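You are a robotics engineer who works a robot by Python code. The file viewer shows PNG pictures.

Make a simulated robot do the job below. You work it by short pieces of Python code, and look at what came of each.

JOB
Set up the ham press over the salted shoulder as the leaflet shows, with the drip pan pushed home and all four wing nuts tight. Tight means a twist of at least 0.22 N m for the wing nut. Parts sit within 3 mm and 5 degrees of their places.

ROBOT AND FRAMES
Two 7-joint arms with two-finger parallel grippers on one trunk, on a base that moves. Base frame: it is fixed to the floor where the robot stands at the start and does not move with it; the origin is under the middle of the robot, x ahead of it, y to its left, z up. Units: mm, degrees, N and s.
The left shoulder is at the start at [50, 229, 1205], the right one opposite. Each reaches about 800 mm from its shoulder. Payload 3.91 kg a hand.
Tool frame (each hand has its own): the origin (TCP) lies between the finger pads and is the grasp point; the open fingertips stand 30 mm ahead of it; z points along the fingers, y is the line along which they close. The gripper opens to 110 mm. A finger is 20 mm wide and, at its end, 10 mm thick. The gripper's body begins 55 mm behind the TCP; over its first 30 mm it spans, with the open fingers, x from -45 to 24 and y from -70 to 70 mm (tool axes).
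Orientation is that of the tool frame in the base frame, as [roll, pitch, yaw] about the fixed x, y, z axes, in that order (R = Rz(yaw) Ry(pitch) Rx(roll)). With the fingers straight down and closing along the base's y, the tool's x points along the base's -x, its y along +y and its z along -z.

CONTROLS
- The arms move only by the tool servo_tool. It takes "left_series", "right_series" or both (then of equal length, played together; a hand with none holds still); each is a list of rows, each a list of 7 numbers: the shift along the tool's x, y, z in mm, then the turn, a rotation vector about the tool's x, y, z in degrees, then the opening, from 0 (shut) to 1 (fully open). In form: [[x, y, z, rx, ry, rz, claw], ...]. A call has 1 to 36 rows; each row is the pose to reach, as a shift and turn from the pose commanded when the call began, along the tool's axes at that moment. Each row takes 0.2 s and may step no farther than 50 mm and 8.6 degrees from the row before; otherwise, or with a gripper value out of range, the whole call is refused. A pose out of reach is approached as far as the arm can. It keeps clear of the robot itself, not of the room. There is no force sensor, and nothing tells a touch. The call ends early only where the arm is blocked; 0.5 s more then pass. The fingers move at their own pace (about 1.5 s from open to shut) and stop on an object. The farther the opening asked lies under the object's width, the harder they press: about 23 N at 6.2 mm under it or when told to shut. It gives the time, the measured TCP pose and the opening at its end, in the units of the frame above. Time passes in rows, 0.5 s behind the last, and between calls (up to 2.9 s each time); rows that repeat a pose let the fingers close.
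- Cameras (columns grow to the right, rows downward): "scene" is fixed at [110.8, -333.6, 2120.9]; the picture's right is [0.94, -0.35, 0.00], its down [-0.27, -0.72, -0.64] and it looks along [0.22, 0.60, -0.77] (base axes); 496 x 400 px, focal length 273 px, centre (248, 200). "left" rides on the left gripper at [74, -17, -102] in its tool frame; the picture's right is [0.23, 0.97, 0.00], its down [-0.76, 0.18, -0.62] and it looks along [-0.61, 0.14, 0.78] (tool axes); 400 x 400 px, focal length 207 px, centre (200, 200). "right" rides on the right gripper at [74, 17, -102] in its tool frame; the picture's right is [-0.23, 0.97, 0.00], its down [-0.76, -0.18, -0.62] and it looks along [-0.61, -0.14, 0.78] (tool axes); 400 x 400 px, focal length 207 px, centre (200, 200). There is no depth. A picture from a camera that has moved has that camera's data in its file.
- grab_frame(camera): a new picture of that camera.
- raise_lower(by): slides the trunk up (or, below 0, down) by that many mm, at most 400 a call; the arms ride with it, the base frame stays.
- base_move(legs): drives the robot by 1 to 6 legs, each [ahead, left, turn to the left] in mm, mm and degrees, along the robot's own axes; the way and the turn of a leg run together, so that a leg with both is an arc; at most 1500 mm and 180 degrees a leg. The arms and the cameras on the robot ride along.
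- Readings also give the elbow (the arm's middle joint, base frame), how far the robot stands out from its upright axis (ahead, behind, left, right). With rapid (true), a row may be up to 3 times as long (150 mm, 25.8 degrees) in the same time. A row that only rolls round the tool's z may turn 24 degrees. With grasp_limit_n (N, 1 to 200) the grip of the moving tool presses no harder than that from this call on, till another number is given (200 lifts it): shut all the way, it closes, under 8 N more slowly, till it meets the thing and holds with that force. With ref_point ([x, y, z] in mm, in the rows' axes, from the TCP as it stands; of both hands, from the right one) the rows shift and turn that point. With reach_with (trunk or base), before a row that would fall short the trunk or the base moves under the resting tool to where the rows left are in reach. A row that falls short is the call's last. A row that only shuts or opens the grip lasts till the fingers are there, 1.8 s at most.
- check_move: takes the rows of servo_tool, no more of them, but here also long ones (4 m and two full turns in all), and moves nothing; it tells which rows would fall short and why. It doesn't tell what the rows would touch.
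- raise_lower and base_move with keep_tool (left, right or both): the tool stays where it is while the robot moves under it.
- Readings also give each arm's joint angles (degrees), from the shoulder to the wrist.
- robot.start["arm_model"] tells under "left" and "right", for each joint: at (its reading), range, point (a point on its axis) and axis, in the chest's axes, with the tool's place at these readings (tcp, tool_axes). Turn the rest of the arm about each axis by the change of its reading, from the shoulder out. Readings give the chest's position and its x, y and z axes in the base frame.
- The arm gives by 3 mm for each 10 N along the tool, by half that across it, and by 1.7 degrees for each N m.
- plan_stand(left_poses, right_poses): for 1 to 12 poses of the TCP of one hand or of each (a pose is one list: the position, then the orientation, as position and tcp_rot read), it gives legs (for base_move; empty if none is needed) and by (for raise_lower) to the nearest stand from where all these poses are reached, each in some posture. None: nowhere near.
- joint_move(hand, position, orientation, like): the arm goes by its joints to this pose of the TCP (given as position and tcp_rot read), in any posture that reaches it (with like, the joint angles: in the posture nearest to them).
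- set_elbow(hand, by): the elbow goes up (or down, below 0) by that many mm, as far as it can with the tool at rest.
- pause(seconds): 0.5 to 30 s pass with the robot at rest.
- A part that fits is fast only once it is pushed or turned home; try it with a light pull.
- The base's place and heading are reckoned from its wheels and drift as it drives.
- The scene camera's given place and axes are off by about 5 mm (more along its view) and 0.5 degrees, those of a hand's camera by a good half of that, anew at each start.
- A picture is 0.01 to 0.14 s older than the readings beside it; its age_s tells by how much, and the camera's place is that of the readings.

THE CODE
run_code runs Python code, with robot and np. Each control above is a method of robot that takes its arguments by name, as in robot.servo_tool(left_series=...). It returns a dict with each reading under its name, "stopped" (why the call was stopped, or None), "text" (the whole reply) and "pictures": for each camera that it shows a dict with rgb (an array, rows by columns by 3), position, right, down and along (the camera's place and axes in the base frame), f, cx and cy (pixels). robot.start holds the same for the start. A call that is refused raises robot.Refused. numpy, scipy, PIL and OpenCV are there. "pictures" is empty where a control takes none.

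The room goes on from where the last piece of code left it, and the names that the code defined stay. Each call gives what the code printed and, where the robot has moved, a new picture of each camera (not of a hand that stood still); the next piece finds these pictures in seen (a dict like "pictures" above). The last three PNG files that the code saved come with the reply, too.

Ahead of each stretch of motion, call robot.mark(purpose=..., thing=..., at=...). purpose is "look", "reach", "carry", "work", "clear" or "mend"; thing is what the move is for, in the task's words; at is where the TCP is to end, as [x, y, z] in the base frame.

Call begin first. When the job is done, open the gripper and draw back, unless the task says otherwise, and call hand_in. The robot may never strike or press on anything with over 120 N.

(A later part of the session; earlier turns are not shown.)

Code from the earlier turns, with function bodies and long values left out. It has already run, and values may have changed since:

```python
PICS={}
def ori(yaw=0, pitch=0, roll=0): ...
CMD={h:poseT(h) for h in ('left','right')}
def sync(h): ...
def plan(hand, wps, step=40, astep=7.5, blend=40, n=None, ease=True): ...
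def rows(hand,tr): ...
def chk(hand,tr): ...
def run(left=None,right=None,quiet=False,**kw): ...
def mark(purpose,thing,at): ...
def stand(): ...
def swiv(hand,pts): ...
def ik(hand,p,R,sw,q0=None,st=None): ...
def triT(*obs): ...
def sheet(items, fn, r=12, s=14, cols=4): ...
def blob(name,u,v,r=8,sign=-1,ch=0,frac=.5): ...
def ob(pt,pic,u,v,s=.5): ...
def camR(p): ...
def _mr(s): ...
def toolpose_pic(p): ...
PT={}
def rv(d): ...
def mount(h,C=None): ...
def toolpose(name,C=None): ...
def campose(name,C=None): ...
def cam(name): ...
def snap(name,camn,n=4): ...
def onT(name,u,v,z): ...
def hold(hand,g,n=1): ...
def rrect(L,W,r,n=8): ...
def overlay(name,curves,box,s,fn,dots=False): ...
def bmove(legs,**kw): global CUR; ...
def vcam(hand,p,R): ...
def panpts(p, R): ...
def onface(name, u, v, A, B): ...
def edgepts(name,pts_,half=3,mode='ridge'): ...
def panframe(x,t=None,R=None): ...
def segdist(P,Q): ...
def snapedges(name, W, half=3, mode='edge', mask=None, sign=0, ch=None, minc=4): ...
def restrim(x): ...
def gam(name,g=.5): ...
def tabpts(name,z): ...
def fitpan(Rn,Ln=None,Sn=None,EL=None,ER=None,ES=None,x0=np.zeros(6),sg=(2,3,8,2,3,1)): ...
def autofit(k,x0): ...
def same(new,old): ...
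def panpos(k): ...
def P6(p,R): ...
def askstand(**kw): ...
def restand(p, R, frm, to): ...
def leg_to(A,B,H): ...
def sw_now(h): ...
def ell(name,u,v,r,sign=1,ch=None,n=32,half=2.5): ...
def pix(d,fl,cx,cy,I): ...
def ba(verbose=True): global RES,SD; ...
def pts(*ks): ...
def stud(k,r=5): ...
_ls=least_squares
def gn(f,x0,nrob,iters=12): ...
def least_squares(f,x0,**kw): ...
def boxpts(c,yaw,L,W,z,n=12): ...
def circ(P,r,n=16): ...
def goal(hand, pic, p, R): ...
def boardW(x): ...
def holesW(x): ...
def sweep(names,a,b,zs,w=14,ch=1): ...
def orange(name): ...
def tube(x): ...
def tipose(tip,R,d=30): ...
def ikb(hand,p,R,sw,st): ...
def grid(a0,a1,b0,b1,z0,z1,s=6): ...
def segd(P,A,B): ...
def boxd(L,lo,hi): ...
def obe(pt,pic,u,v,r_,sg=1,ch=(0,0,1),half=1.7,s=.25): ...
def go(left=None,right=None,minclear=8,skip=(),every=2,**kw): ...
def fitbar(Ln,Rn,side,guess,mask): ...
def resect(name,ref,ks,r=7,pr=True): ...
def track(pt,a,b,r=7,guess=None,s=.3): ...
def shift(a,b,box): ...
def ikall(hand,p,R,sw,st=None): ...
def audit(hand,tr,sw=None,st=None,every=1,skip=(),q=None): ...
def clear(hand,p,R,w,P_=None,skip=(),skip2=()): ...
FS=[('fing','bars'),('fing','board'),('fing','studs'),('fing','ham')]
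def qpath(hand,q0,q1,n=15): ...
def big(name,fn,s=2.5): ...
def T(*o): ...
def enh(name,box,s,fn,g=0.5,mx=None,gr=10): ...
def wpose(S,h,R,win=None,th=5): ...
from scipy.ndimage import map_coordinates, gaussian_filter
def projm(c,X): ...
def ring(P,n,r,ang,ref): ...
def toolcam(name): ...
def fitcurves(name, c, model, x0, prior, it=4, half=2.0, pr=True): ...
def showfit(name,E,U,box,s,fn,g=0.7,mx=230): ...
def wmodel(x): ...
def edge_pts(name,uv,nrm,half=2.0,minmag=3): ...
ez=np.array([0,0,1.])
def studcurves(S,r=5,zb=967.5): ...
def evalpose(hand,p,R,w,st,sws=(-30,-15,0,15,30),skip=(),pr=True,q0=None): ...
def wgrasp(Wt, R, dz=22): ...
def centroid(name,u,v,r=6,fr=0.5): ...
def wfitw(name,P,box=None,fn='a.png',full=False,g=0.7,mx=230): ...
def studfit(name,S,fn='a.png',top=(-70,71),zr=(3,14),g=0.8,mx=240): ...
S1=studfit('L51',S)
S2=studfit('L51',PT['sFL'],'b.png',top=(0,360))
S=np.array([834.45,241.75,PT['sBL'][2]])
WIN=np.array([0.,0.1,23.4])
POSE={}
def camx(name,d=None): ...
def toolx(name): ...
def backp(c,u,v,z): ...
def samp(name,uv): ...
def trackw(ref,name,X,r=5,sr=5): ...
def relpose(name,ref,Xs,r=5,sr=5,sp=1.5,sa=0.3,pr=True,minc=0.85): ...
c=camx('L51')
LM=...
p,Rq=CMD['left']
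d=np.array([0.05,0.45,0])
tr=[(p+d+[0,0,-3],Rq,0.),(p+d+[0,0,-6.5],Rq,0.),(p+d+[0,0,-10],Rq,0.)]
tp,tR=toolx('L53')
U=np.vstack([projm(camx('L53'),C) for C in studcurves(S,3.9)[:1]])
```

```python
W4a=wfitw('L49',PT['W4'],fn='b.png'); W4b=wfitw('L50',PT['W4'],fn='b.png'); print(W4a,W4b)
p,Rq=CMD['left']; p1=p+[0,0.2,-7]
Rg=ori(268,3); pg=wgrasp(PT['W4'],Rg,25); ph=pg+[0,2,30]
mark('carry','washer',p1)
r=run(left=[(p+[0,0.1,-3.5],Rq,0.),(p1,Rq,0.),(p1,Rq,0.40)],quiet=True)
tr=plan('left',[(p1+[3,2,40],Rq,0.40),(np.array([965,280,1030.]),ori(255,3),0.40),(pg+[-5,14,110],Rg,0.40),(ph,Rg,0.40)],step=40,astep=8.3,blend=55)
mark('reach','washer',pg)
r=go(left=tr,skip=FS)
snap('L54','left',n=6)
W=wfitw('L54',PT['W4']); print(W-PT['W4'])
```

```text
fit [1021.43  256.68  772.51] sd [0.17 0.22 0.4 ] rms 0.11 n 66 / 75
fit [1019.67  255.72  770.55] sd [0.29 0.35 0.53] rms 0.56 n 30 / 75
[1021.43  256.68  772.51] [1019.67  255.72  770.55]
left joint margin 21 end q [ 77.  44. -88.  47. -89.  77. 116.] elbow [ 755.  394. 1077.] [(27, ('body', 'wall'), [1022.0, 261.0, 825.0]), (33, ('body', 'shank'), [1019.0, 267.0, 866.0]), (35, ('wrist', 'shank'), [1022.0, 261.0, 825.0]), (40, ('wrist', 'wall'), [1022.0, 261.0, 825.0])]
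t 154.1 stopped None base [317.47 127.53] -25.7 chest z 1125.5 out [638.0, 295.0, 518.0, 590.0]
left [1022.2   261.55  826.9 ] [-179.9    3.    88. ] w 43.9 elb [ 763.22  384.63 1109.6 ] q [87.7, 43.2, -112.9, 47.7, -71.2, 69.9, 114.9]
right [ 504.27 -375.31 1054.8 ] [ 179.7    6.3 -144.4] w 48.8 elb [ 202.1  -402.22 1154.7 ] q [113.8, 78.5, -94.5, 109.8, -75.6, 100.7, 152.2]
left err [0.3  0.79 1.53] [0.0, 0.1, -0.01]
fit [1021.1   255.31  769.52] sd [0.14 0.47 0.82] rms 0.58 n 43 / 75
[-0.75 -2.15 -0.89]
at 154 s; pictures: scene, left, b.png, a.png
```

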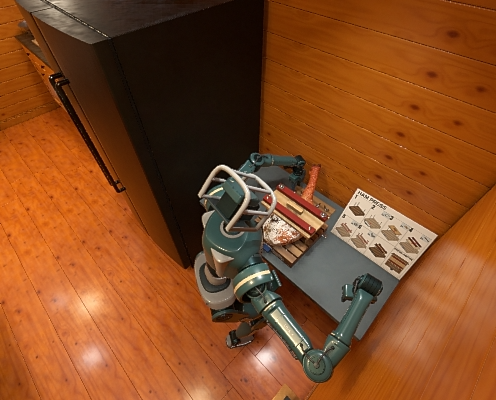

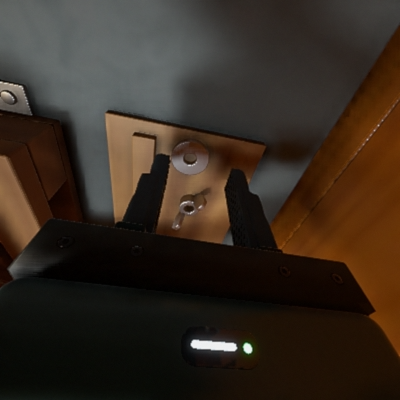

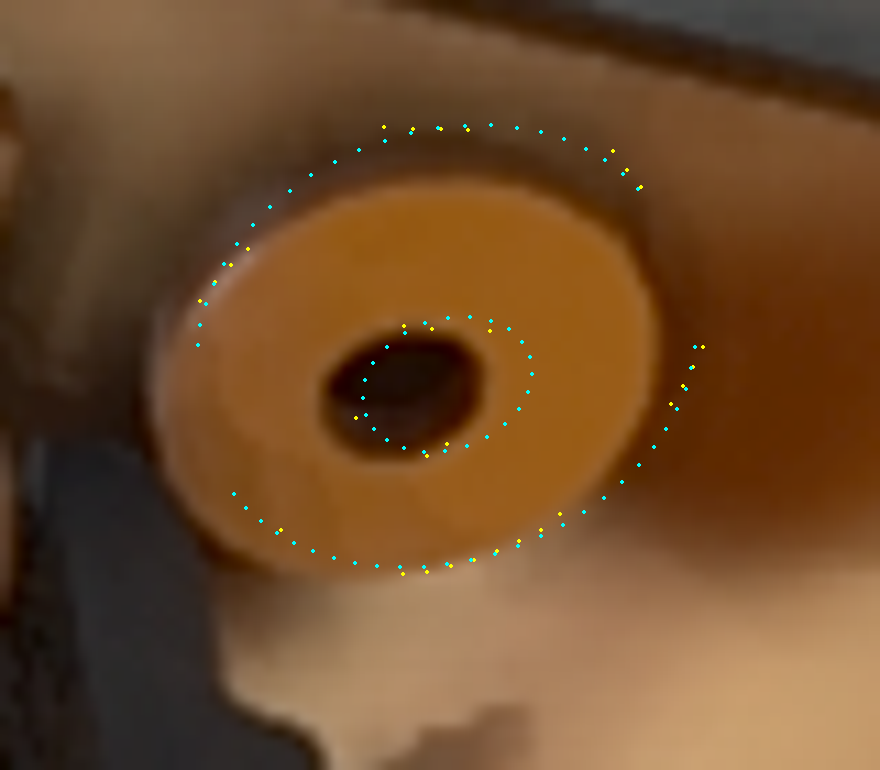

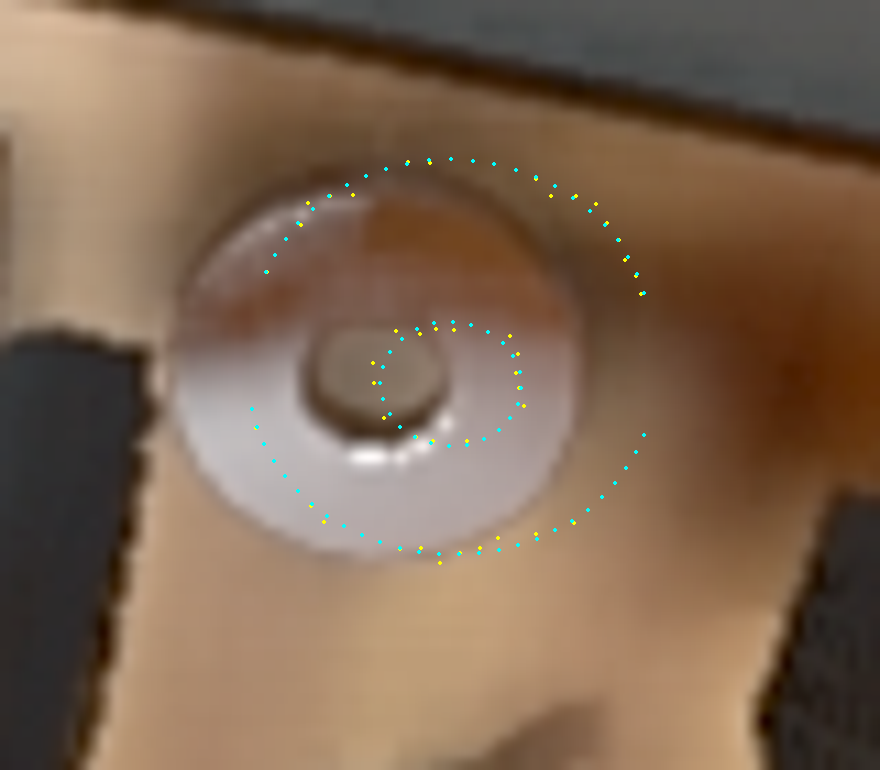

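```python
def wfitw(name,P,fn='a.png',g=0.7,mx=230,sz=0.7):
    c=camx(name); ref=np.array(c['position'])-P; ref[2]=0; ref/=np.linalg.norm(ref)
    def m(x):
        return [ring(x[:3],ez,16,np.arange(80,281,6.),ref),ring(x[:3]-[0,0,6],ez,16,np.arange(-70,71,6.),ref),ring(x[:3],ez,5.55,np.arange(0,360,15.),ref)]
    x,E,U=fitcurves(name,c,m,P,[(2,P[2],sz)],half=2.0)
    u,v=projm(c,x)[0].astype(int)
    showfit(name,E,U,(u-40,v-35,u+40,v+35),11,fn,g,mx)
    return x
c=camx('L54')
W=wfitw('L54',backp(c,190.2,158,771)[0],sz=5)
wfitw('L50',backp(camx('L50'),256.3,163,771)[0],fn='b.png',sz=5)
wfitw('L49',PT['W4'],fn='c.png',sz=5);wfitw('L49',PT['W3'],fn='d.png',sz=5)
print('mat corners', backp(c,105.5,112.3,764.5),backp(c,267,145,764.5),PT['mFL'],PT['mBL'])
enh('L54',(95,100,280,240),6,'e.png',0.6,200)
```

```text
fit [1015.17  254.21  769.69] sd [0.09 0.31 0.51] rms 0.43 n 70 / 82
fit [1015.88  256.03  773.28] sd [0.16 0.21 0.31] rms 0.16 n 76 / 82
fit [1021.33  256.79  772.75] sd [0.16 0.2  0.37] rms 0.14 n 74 / 82
fit [975.99 239.17 780.29] sd [0.11 0.34 0.54] rms 0.46 n 77 / 82
mat corners [[945.28 278.64 764.5 ]] [[1077.24  277.34  764.5 ]] [945.1  279.49 764.47] [1076.98  278.79  764.46]
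at 154 s; pictures: c.png, d.png, e.png
```

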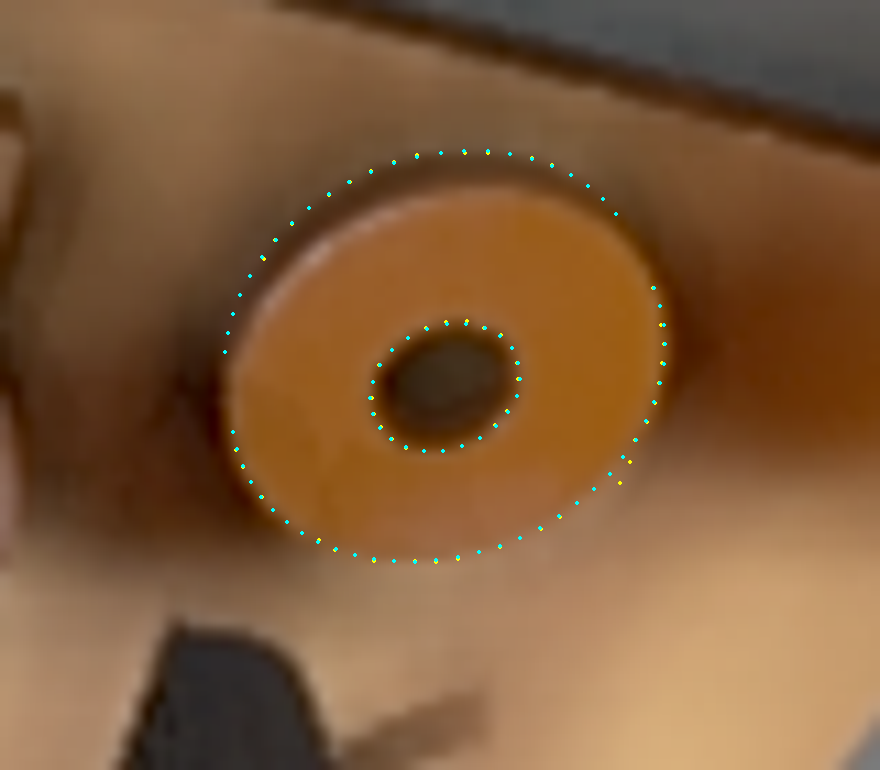

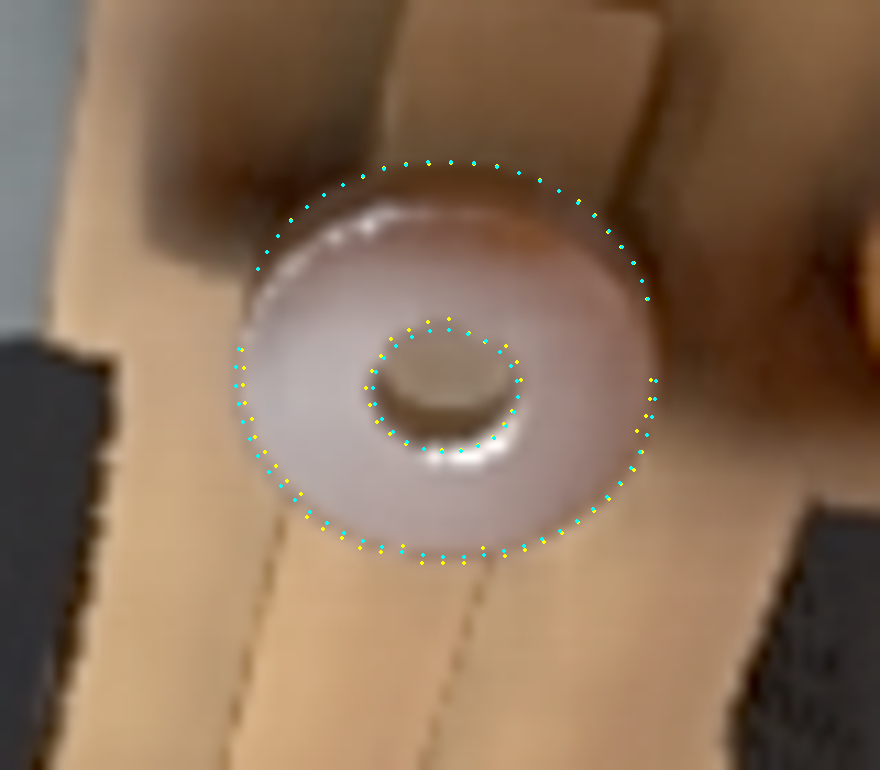

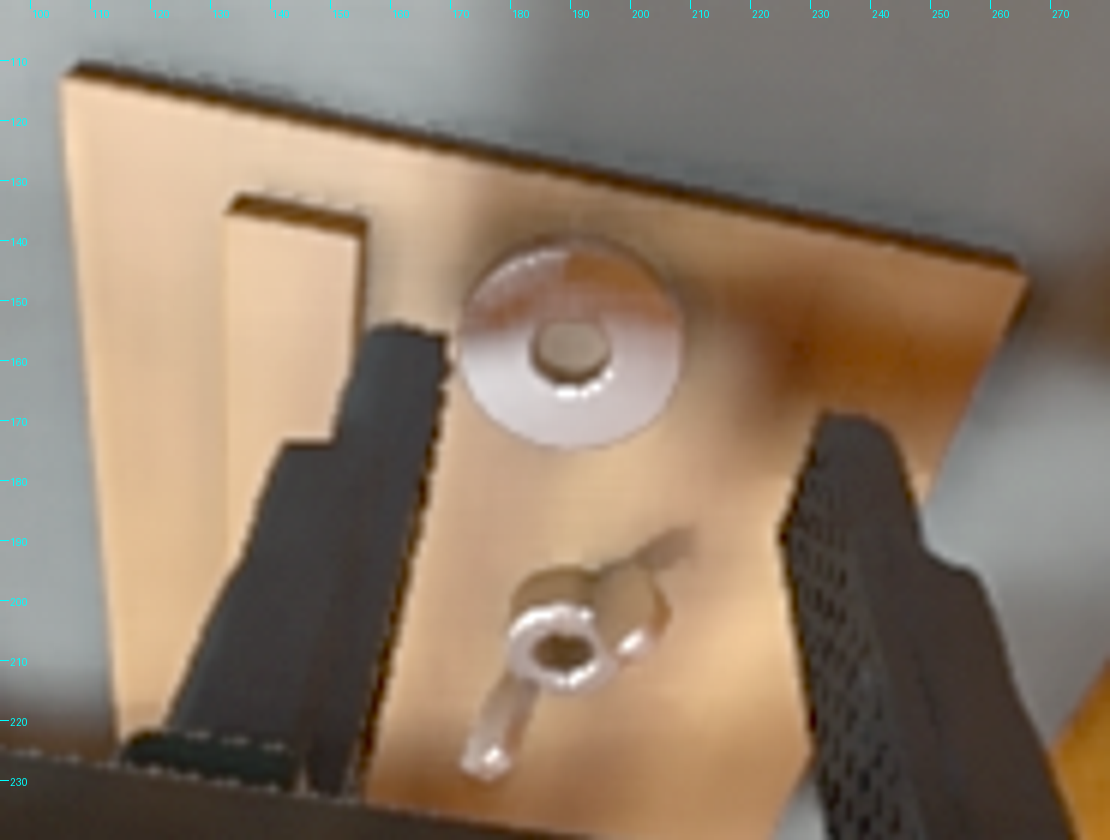

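```python
c=camx('L54')
for z in (773,775): print(z,backp(c,[155.6,132.3,154.5],[139.3,135.6,155],z))
print('base',backp(c,[156.3,134.5],[136,132.5],765.5))
print('W4',backp(c,190.15,157.9,771.5))
for z in (776,778): print('N4 hub',backp(c,188.8,208,z))
for z in (784,788): print('wing tops',backp(c,[200.5,175.7],[206,226],z))
print(toolx('L54')[0])
for yaw in (150,318):
    R_=ori(yaw,0); evalpose('left',wgrasp([1015.5,255,771.5],R_,24.5),R_,42,stand(),sws=(10,25))
```

```text
773 [[985.44 268.31 773.  ]
 [967.34 267.84 773.  ]
 [985.25 254.08 773.  ]]
775 [[985.73 269.33 775.  ]
 [967.87 268.85 775.  ]
 [985.54 255.28 775.  ]]
base [[984.78 267.53 765.5 ]
 [967.2  267.07 765.5 ]]
W4 [[1015.03  256.37  771.5 ]]
N4 hub [[1022.62  202.14  776.  ]]
N4 hub [[1022.43  204.04  778.  ]]
wing tops [[1032.31  214.58  784.  ]
 [1012.49  181.43  784.  ]]
wing tops [[1031.63  218.26  788.  ]
 [1012.36  186.04  788.  ]]
[1022.37  261.1   826.42]
  sw 10 err 0.0 marg 42 q [78, 43, -96, 48, -87, 73, 1] elb [759, 386, 1072] [(3, 'cam', 'wall'), (20, 'wrist', 'shank'), (35, 'fore', 'shank')]
  sw 25 err 0.0 marg 32 q [85, 41, -115, 48, -73, 67, 0] elb [764, 377, 1098] [(3, 'cam', 'wall'), (20, 'wrist', 'shank'), (35, 'fore', 'shank')]
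  sw 10 err 0.0 marg 3 q [78, 43, -96, 48, -87, 73, 169] elb [759, 386, 1072] [(20, 'wrist', 'shank'), (25, 'body', 'wall'), (35, 'fore', 'shank')]
  sw 25 err 0.0 marg 4 q [85, 41, -115, 48, -73, 67, 168] elb [764, 377, 1098] [(20, 'wrist', 'shank'), (25, 'body', 'wall'), (35, 'fore', 'shank')]
at 154 s; pictures: none, as the robot has not moved
```

```python
W=np.array([1015.05,256.4,771.5])
Rg=ori(269,2)
pg=wgrasp([1019.3,W[1],W[2]],Rg,24.3)
pc,Rc=goal('left','L54',pg+[0,0.4,12],Rg)
tr=plan('left',[(pc,Rc,0.40)],step=10)
mark('reach','washer',pg)
r=run(left=tr,quiet=True)
snap('L55','left',n=6)
c=camx('L54')
LM2=[backp(c,105.5,112.3,765.3)[0],backp(c,267,145,765.3)[0],backp(c,132.3,135.6,775)[0],W,backp(c,188.8,208,778)[0],backp(c,8,98,763)[0],backp(c,155.6,139.3,775)[0]]
relpose('L55','L54',LM2)
tp,tR=toolx('L55'); w=PICS['L55']['w']; print(tp,w,pg)
def tips(name,w=None):
    tp,tR=toolx(name); w=PICS[name]['w'] if w is None else w
    return np.array([[tp+tR@np.array([x,s*(w/2+t),30]) for x,t in ((10,0),(10,10),(-10,10),(-10,0))] for s in (-1,1)])
T_=tips('L55'); print(T_.round(1))
U=projm(camx('L55'),T_.reshape(-1,3))
showfit('L55',np.zeros((0,2)),U,(120,120,260,220),7,'a.png',0.6,200)
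```

```text
L55 corr [ 0.35 -0.76  1.22 -0.1  -0.04 -0.04] sd [0.21 0.21 0.25 0.24 0.22 0.13]
   res [(np.float64(1.0), [0.0, -0.1]), (np.float64(0.96), [-0.1, 0.1]), (np.float64(1.0), [-0.1, 0.0]), (np.float64(0.98), [0.3, 0.1]), (np.float64(0.95), [0.0, -0.0])]
[1019.57  256.06  807.45] 43.9 [1019.31  257.25  795.79]
[[[ 997.7  265.2  777.1]
  [ 987.7  265.4  777.1]
  [ 987.4  245.4  777.9]
  [ 997.4  245.2  777.9]]

 [[1041.6  264.4  777. ]
  [1051.6  264.3  777. ]
  [1051.3  244.3  777.8]
  [1041.3  244.5  777.8]]]
at 155 s; pictures: scene, left, a.png
```

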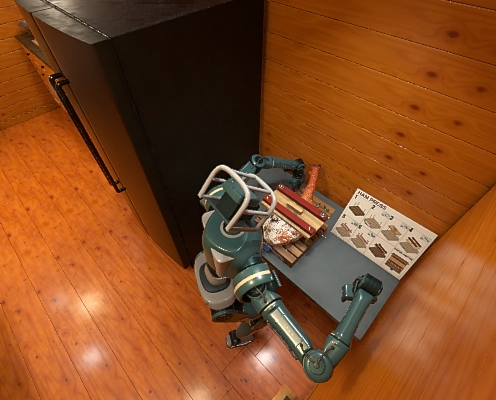

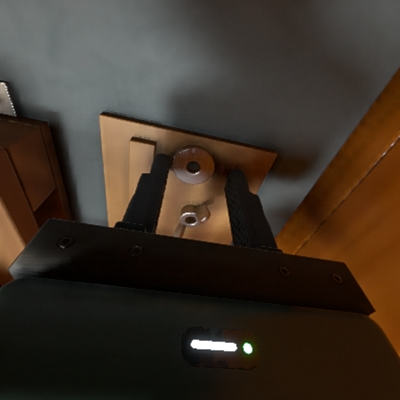

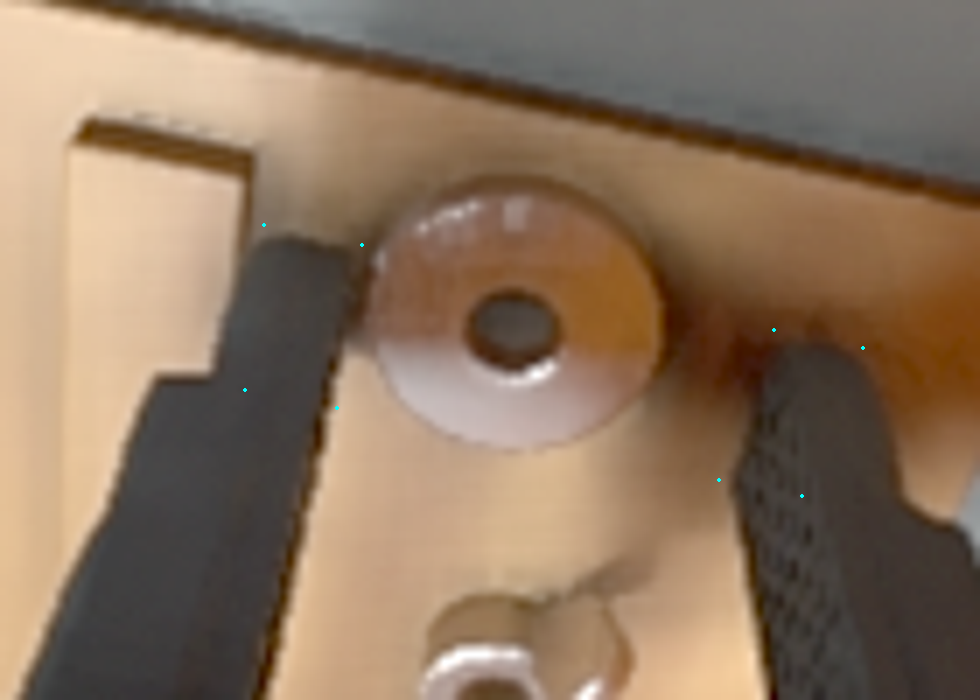

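```python
p,Rq=CMD['left']; p1=p+[0,0.8,-11.6]
mark('reach','washer',p1)
r=run(left=[(p+[0,0.4,-6],Rq,0.40),(p1,Rq,0.40),(p1,Rq,0.40),(p1,Rq,0.)],quiet=True)
snap('L56','left',n=6)
relpose('L56','L54',[LM2[i] for i in (0,1,2,4,5)])
tp,tR=toolx('L56'); print(tp,PICS['L56']['w'])
def winhand(name,x0,fn='a.png',g=0.7,mx=230,nc=5):
    x,E,U=fitcurves(name,toolcam(name),lambda x:wmodel(x)[:nc],list(x0)+[16,5.55,6],[(5,16,.05),(4,0,.02),(6,5.5,.1),(7,6,.2)])
    showfit(name,E,U,(160,130,240,210),11,fn,g,mx); return x
x=winhand('L56',[0,0,24.3,-0.035,0])
```

```text
L56 corr [ 0.09 -0.57  0.19 -0.07 -0.05 -0.08] sd [0.23 0.2  0.24 0.23 0.25 0.16]
   res [(np.float64(1.0), [0.1, -0.2]), (np.float64(0.96), [-0.1, 0.0]), (np.float64(0.99), [-0.1, 0.1]), (np.float64(0.98), [0.3, 0.1])]
[1019.35  256.28  798.08] 30.7
fit [-0.16  0.13 25.   -0.03  0.01 16.    5.56  5.93] sd [0.54 0.14 0.92 0.01 0.01 0.05 0.05 0.17] rms 0.35 n 90 / 97
at 157 s; pictures: scene, left, a.png
```

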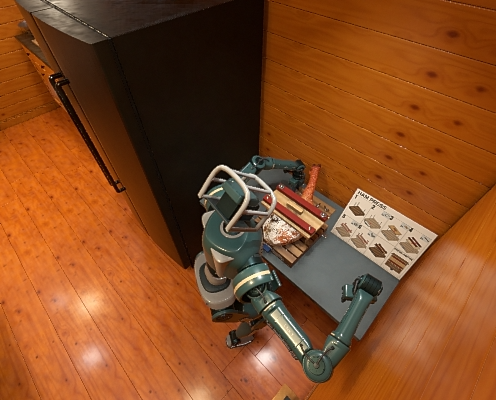

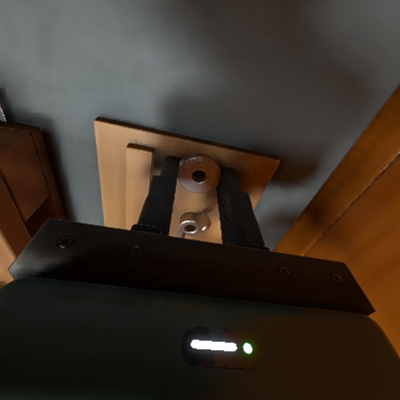

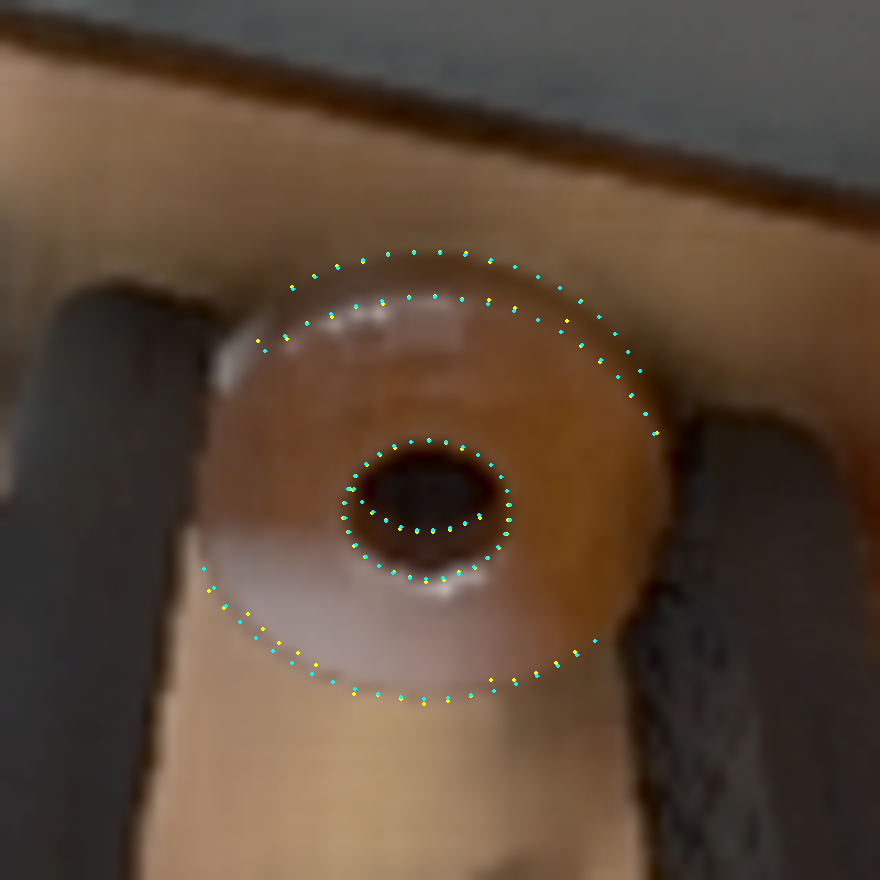

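```python
WIN=np.array([-0.3,0.1,25.3])
Rp=ori(200,2); S=PT['sFR'].copy()
pe=wpose(S,29,Rp,th=6)
p0,R0_=CMD['left']
tr=plan('left',[(p0+[-3,12,90],R0_,0.),(np.array([975,275,1010.]),ori(258,2),0.),(np.array([880,170,1062.]),ori(235,2),0.),(pe+[25,30,14],Rp,0.),(pe,Rp,0.)],step=44,blend=70)
print(len(tr)); audit('left',tr[8:],sw=0)
mark('carry','washer',pe)
r=go(left=tr)
snap('L57','left',n=6)
x=winhand('L57',list(WIN)+[-0.035,0],'b.png')
S1=studfit('L57',S,top=(-100,101)); print(S1-S)
```

```text
17
left joint margin 15 end q [100.  19. -83.  93. -78.  98. 122.] elbow [ 761.  255. 1181.] [(31, ('fing', 'studs'), [715.0, -40.0, 1044.0]), (46, ('fing', 'bars'), [715.0, -40.0, 1044.0]), (62, ('fing', 'board'), [795.0, 60.0, 1060.0]), (75, ('fing', 'shank'), [899.0, 191.0, 1049.0])]
left joint margin 15 end q [ 118.   17. -105.   93.  -62.   82.  116.] elbow [ 736.  261. 1261.] [(31, ('body', 'shank'), [1013.0, 268.0, 878.0]), (31, ('body', 'wall'), [1018.0, 260.0, 810.0]), (31, ('fing', 'studs'), [715.0, -40.0, 1044.0]), (31, ('wrist', 'shank'), [1018.0, 260.0, 810.0])]
Traceback (most recent call last):
  File "code138", line 9, in <module>
    r=go(left=tr)
  File "code65", line 14, in go
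    return run(left=left,right=right,**kw)
  File "code8", line 46, in run
    r=upd(robot.servo_tool(**{h+'_series':rows(h,t[i:i+36]) for h,t in trs.items()},**kw))
          ~~~~~~~~~~~~~~~~^^^^^^^^^^^^^^^^^^^^^^^^^^^^^^^^^^^^^^^^^^^^^^^^^^^^^^^^^^^^^^^
Refused: row 14 steps farther than a row can; nothing moved
at 157 s; pictures: scene
```

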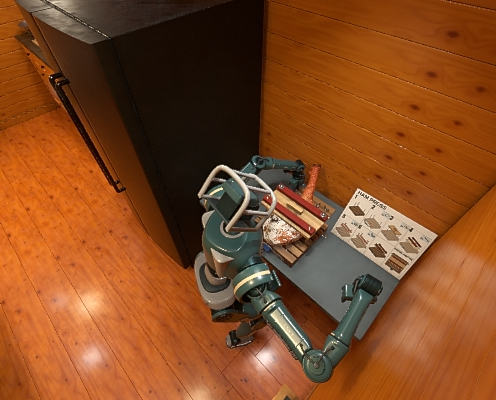

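```python
def maxstep(hand,tr):
    P=[CMD[hand]]+[t[:2] for t in tr]
    from scipy.spatial.transform import Rotation as Rot_
    return max(np.linalg.norm(b[0]-a[0]) for a,b in zip(P,P[1:])), max(np.degrees(Rot_.from_matrix(a[1].T@b[1]).magnitude()) for a,b in zip(P,P[1:]))
print(maxstep('left',tr))
def plan2(hand,wps,step=44,astep=8.3,**kw):
    for k in range(12):
        tr=plan(hand,wps,step=step,astep=astep,**kw); d,a=maxstep(hand,tr)
        if d<=49.5 and a<=8.55: return tr
        if d>49.5: step*=0.96
        if a>8.55: astep*=0.96
    return tr
tr=plan2('left',[(p0+[-3,12,90],R0_,0.),(np.array([975,275,1010.]),ori(258,2),0.),(np.array([880,170,1062.]),ori(235,2),0.),(pe+[25,30,14],Rp,0.),(pe,Rp,0.)],blend=70)
print(len(tr),maxstep('left',tr))
mark('carry','washer',pe)
r=go(left=tr)
snap('L57','left',n=6)
x=winhand('L57',list(WIN)+[-0.035,0],'b.png')
S1=studfit('L57',S,top=(-100,101)); print(S1-S)
```

```text
(np.float64(51.4560019516362), np.float64(6.486324708595033))
19 (np.float64(48.6332679017242), np.float64(5.732100905270012))
left joint margin 15 end q [ 118.   17. -105.   93.  -62.   82.  116.] elbow [ 736.  261. 1261.] [(30, ('wrist', 'shank'), [1018.0, 260.0, 808.0]), (31, ('body', 'wall'), [1018.0, 260.0, 808.0]), (31, ('fing', 'studs'), [715.0, -40.0, 1044.0]), (33, ('body', 'shank'), [1015.0, 267.0, 868.0])]
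t 161.2 stopped None base [317.47 127.53] -25.7 chest z 1129.9 out [496.0, 295.0, 364.0, 591.0]
left [ 716.32  -43.36 1047.  ] [179.9   2.   20. ] w 30.7 elb [ 744.15  258.37 1243.  ] q [112.8, 17.7, -99.3, 92.3, -66.7, 86.2, 117.8]
right [ 505.38 -376.48 1054.5 ] [ 179.7    6.3 -144.4] w 48.8 elb [ 202.21 -408.98 1159.8 ] q [113.4, 78.7, -94.7, 110.1, -75.9, 100.1, 152.1]
left err [ 1.   -2.92  2.64] [-0.09, -0.03, 0.0]
fit [ 0.33  0.03 23.95 -0.05  0.01 16.    5.51  5.96] sd [0.48 0.13 0.82 0.01 0.01 0.05 0.05 0.15] rms 0.2 n 92 / 97
fit [713.64 -41.14   4.17] sd [0.15 0.1  0.1 ] rms 0.28 n 33 / 39
[-0.6  -0.21  0.  ]
at 161 s; pictures: scene, left, b.png, a.png
```

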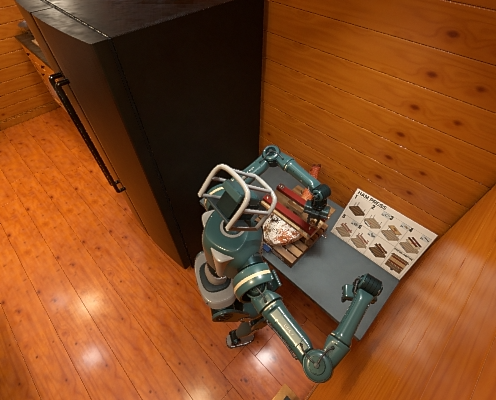

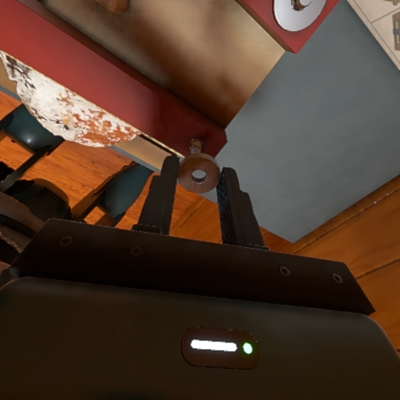

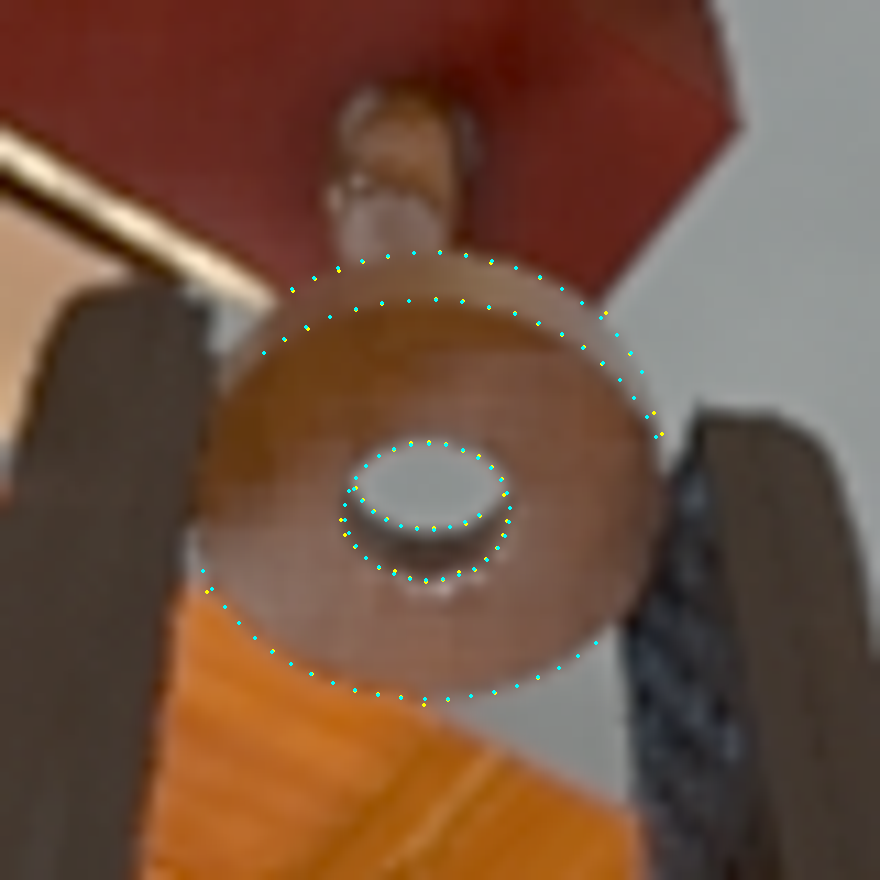

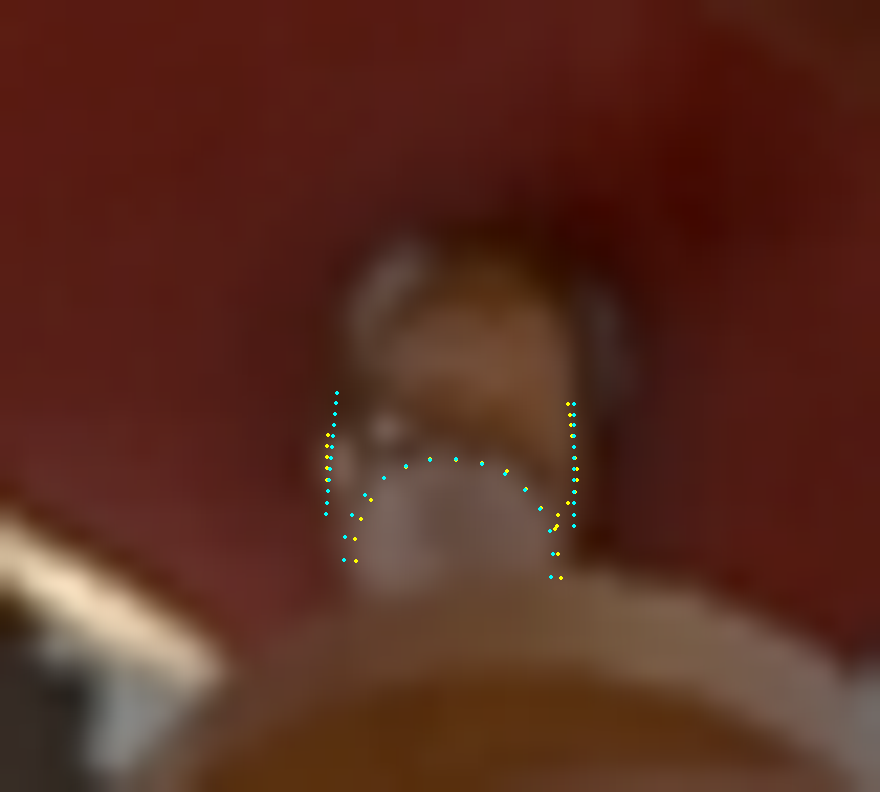

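```python
WIN=np.array([0.1,0.05,24.4]); S=np.array([713.8,-41.05,PT['sFR'][2]])
pe=wpose(S,5,Rp,th=6)
pc,Rc=goal('left','L57',pe,Rp)
pc=0.5*(pc+pe)
tr=plan('left',[(pc,Rc,0.)],step=14)
mark('carry','washer',pc)
r=run(left=tr,quiet=True)
snap('L58','left',n=6)
enh('L57',(100,0,400,250),3,'b.png',0.7,230,20)
U=np.vstack([projm(cam('L58'),C) for C in studcurves(S,3.9)[:1]])
showfit('L58',np.zeros((0,2)),U,(160,120,250,205),10,'a.png',0.7,200)
tp,tR=toolx('L58'); print(tp, pc, tp+tR@WIN-[0,0,6]-S)
```

```text
[ 715.01  -40.47 1020.59] [ 713.99  -39.28 1018.23] [0.52 0.22 6.12]
at 162 s; pictures: scene, left, b.png, a.png
```

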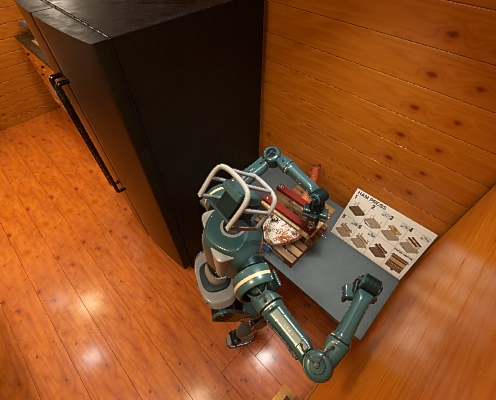

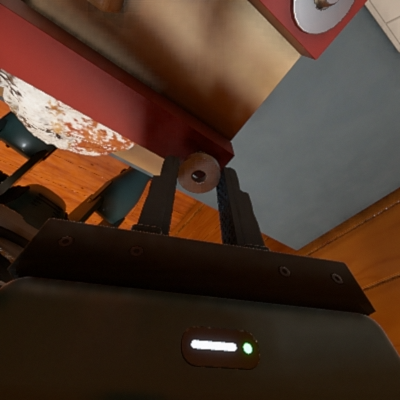

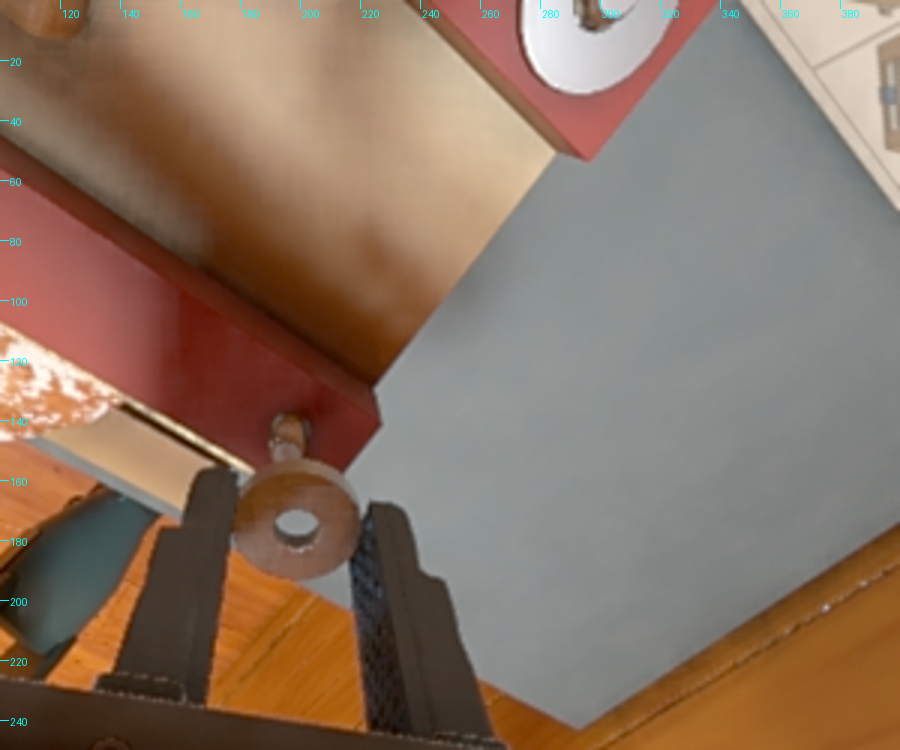

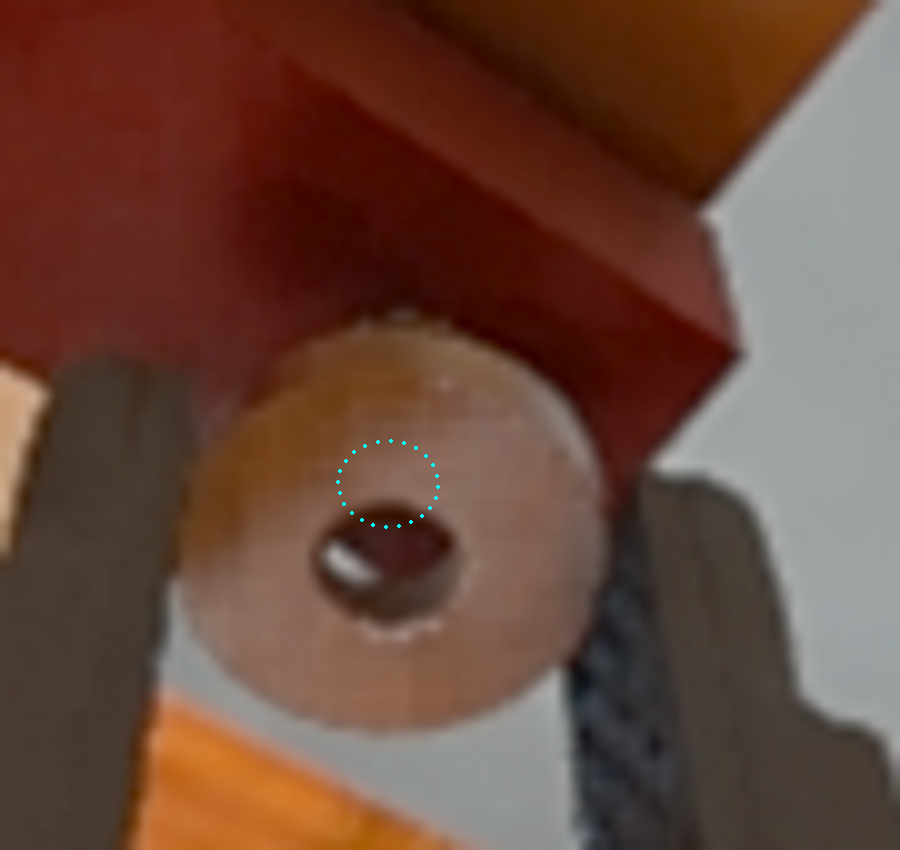

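```python
c=camx('L57')
LM3=[backp(c,227.5,141.5,967.5)[0],backp(c,224.3,129,942)[0],backp(c,296.5,53.7,967.5)[0],backp(c,285.5,51.3,942)[0],backp(c,294,242.5,760)[0],backp(c,116,10,950)[0],backp(c,293,30,973.5)[0],backp(c,120,135,900)[0],backp(c,60,115,900)[0]]
print(np.round(LM3,1))
relpose('L58','L57',LM3[:7])
tp,tR=toolx('L58'); print(tp, tp+tR@WIN-[0,0,6]-S)
```

```text
[[ 731.7  -64.6  967.5]
 [ 732.7  -62.9  942. ]
 [ 811.7  -65.   967.5]
 [ 811.3  -65.6  942. ]
 [ 522.3 -504.5  760. ]
 [ 761.5   56.3  950. ]
 [ 818.3  -50.7  973.5]
 [ 644.4   28.5  900. ]
 [ 629.7   95.8  900. ]]
L58 corr [ 0.09 -0.05 -0.06 -0.04  0.01  0.05] sd [0.18 0.19 0.23 0.09 0.14 0.05]
   res [(np.float64(0.99), [-0.1, -0.1]), (np.float64(1.0), [-0.1, -0.1]), (np.float64(1.0), [-0.1, -0.0]), (np.float64(1.0), [-0.0, -0.2]), (np.float64(0.99), [0.0, 0.1]), (np.float64(0.98), [-0.0, 0.1]), (np.float64(0.99), [0.5, 0.2])]
[ 715.1   -40.51 1020.53] [0.61 0.16 6.06]
at 162 s; pictures: none, as the robot has not moved
```

```python
p,Rq=CMD['left']; d=np.array([-0.5,-0.1,0])
tr=[(p+d+[0,0,-3.5],Rq,0.),(p+d+[0,0,-7],Rq,0.),(p+d+[0,0,-10.7],Rq,0.)]
mark('carry','washer',tr[-1][0])
r=run(left=tr,quiet=True)
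snap('L59','left',n=6)
relpose('L59','L57',LM3[:7])
tp,tR=toolx('L59'); print(tp, tp+tR@WIN-[0,0,6]-S)
x=winhand('L59',list(WIN)+[-0.045,0],'b.png',nc=3)
```

```text
L59 corr [ 0.7   0.26  0.85 -0.27  1.19 -0.43] sd [0.39 0.4  0.3  0.26 0.39 0.19]
   res [(np.float64(0.98), [-0.3, 0.1]), (np.float64(1.0), [-0.2, -0.2]), (np.float64(1.0), [-0.0, -0.2]), (np.float64(0.99), [0.4, -1.1]), (np.float64(0.88), [-4.6, 0.4]), (np.float64(0.95), [0.0, 2.2]), (np.float64(0.99), [0.1, 0.1])]
[ 715.93  -39.77 1008.74] [ 0.96  0.83 -5.71]
fit [ 0.27  0.16 24.01 -0.04 -0.   16.    5.5   5.83] sd [0.58 0.16 1.01 0.01 0.01 0.05 0.1  0.21] rms 0.26 n 54 / 57
at 163 s; pictures: scene, left, b.png
```

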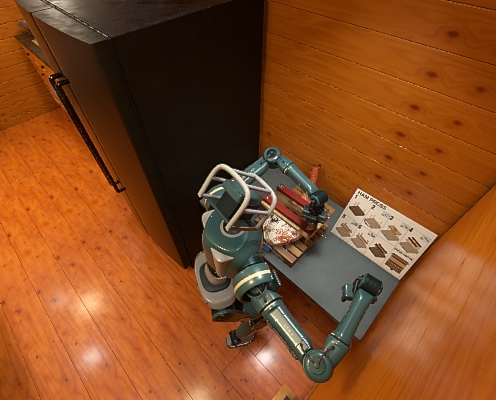

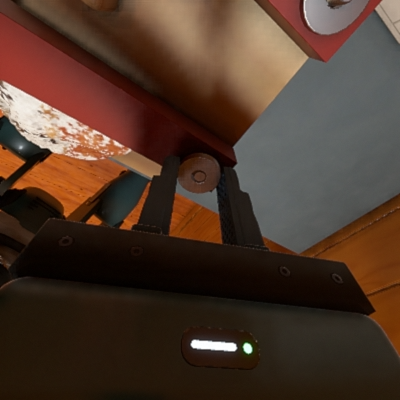

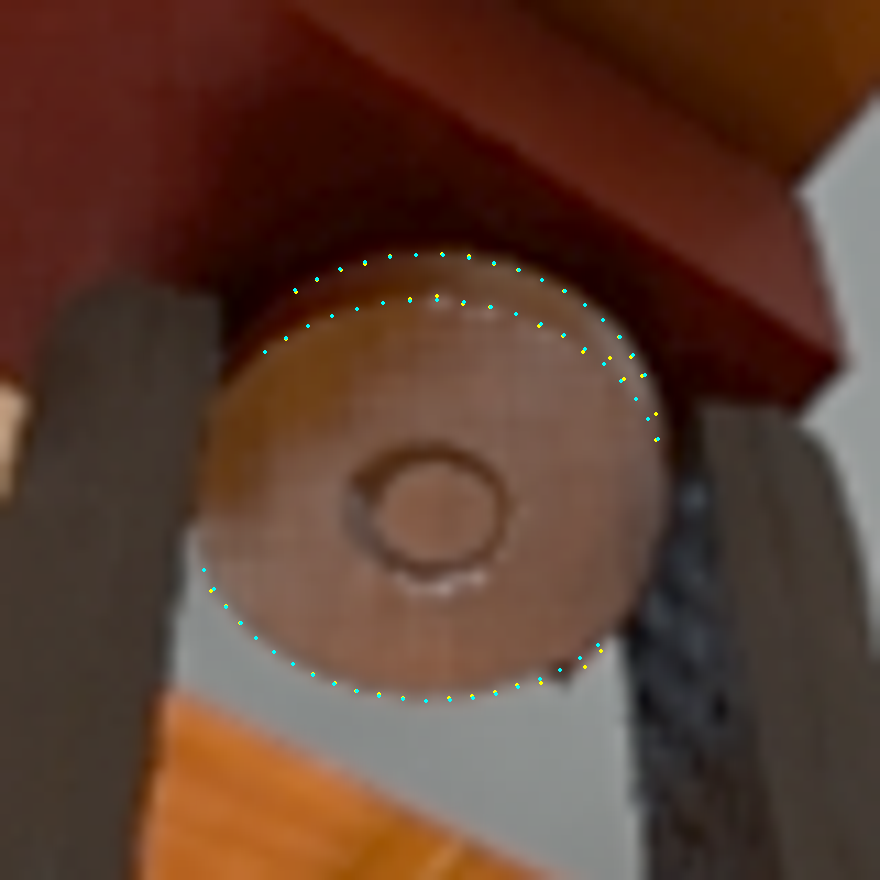

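```python
W2a=wfitw('L49',PT['W2'],fn='b.png',sz=1); print(W2a-PT['W2'])
W2b=wfitw('L51',PT['W2'],fn='a.png',sz=1); print(W2b-PT['W2'])
for pit in (18,21,24):
    R_=ori(270,pit); print(pit); evalpose('left',wgrasp(PT['W2']-[0,0,3],R_,23),R_,44,stand(),sws=(10,25))
Rg=ori(270,22); pg=wgrasp(PT['W2']-[0,0,3],Rg,23); zt=Rg[:,2]
p,Rq=CMD['left']; p1=p+[0,0,-6.5]
sv=CMD['left']; CMD['left']=(p1,Rq)
tr=plan2('left',[(p1+[3,3,45],Rq,0.40),(np.array([870,190,1062.]),ori(238,8),0.40),(np.array([965,275,1000.]),ori(262,16),0.40),(pg-zt*120+[0,12,0],Rg,0.40),(pg-zt*32,Rg,0.40)],blend=70)
print(len(tr)); audit('left',tr,skip=FS); audit('left',tr,sw=0,skip=[('fing','studs'),('fing','bars')])
CMD['left']=sv
```

```text
fit [973.56 162.34 780.77] sd [0.09 0.59 0.49] rms 0.17 n 78 / 82
[-0.84 -0.37  0.78]
fit [980.58 153.28 760.86] sd [0.63 1.01 2.03] rms 0.37 n 82 / 82
[  6.19  -9.43 -19.14]
18
  sw 10 err 0.0 marg 46 q [77, 47, -97, 63, -75, 60, 126] elb [752, 406, 1077] [(8, 'body', 'shank'), (8, 'wrist', 'shank'), (15, 'neck', 'shank')]
  sw 25 err 0.0 marg 29 q [88, 44, -118, 63, -60, 52, 123] elb [760, 394, 1111] [(8, 'body', 'shank'), (8, 'wrist', 'shank'), (15, 'neck', 'shank')]
21
  sw 10 err 0.0 marg 48 q [76, 48, -97, 63, -72, 58, 124] elb [750, 413, 1075] [(13, 'body', 'shank'), (17, 'wrist', 'shank'), (22, 'body', 'deck')]
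  sw 25 err 0.0 marg 29 q [87, 46, -118, 63, -57, 51, 119] elb [758, 400, 1109] [(13, 'body', 'shank'), (17, 'wrist', 'shank'), (22, 'body', 'deck')]
24
  sw 10 err 0.0 marg 51 q [75, 49, -96, 63, -69, 56, 121] elb [747, 418, 1073] [(18, 'body', 'shank'), (19, 'body', 'deck'), (26, 'fore', 'bars')]
  sw 25 err 0.0 marg 30 q [86, 47, -117, 63, -54, 49, 116] elb [756, 406, 1107] [(18, 'body', 'shank'), (19, 'body', 'deck'), (27, 'wrist', 'shank')]
18
left joint margin 19 end q [  86.   51. -109.   67.  -64.   56.  122.] elbow [ 750.  425. 1109.] [(16, ('body', 'shank'), [974.0, 183.0, 828.0]), (27, ('neck', 'shank'), [974.0, 183.0, 828.0]), (28, ('fing', 'deck'), [974.0, 183.0, 828.0]), (35, ('body', 'board'), [974.0, 224.0, 902.0])]
left joint margin 18 end q [ 71.  51. -83.  67. -80.  65. 125.] elbow [ 740.  433. 1066.] [(16, ('body', 'shank'), [974.0, 183.0, 828.0]), (27, ('neck', 'shank'), [974.0, 183.0, 828.0]), (28, ('fing', 'deck'), [974.0, 183.0, 828.0]), (35, ('body', 'board'), [974.0, 224.0, 902.0])]
at 163 s; pictures: b.png, a.png
```

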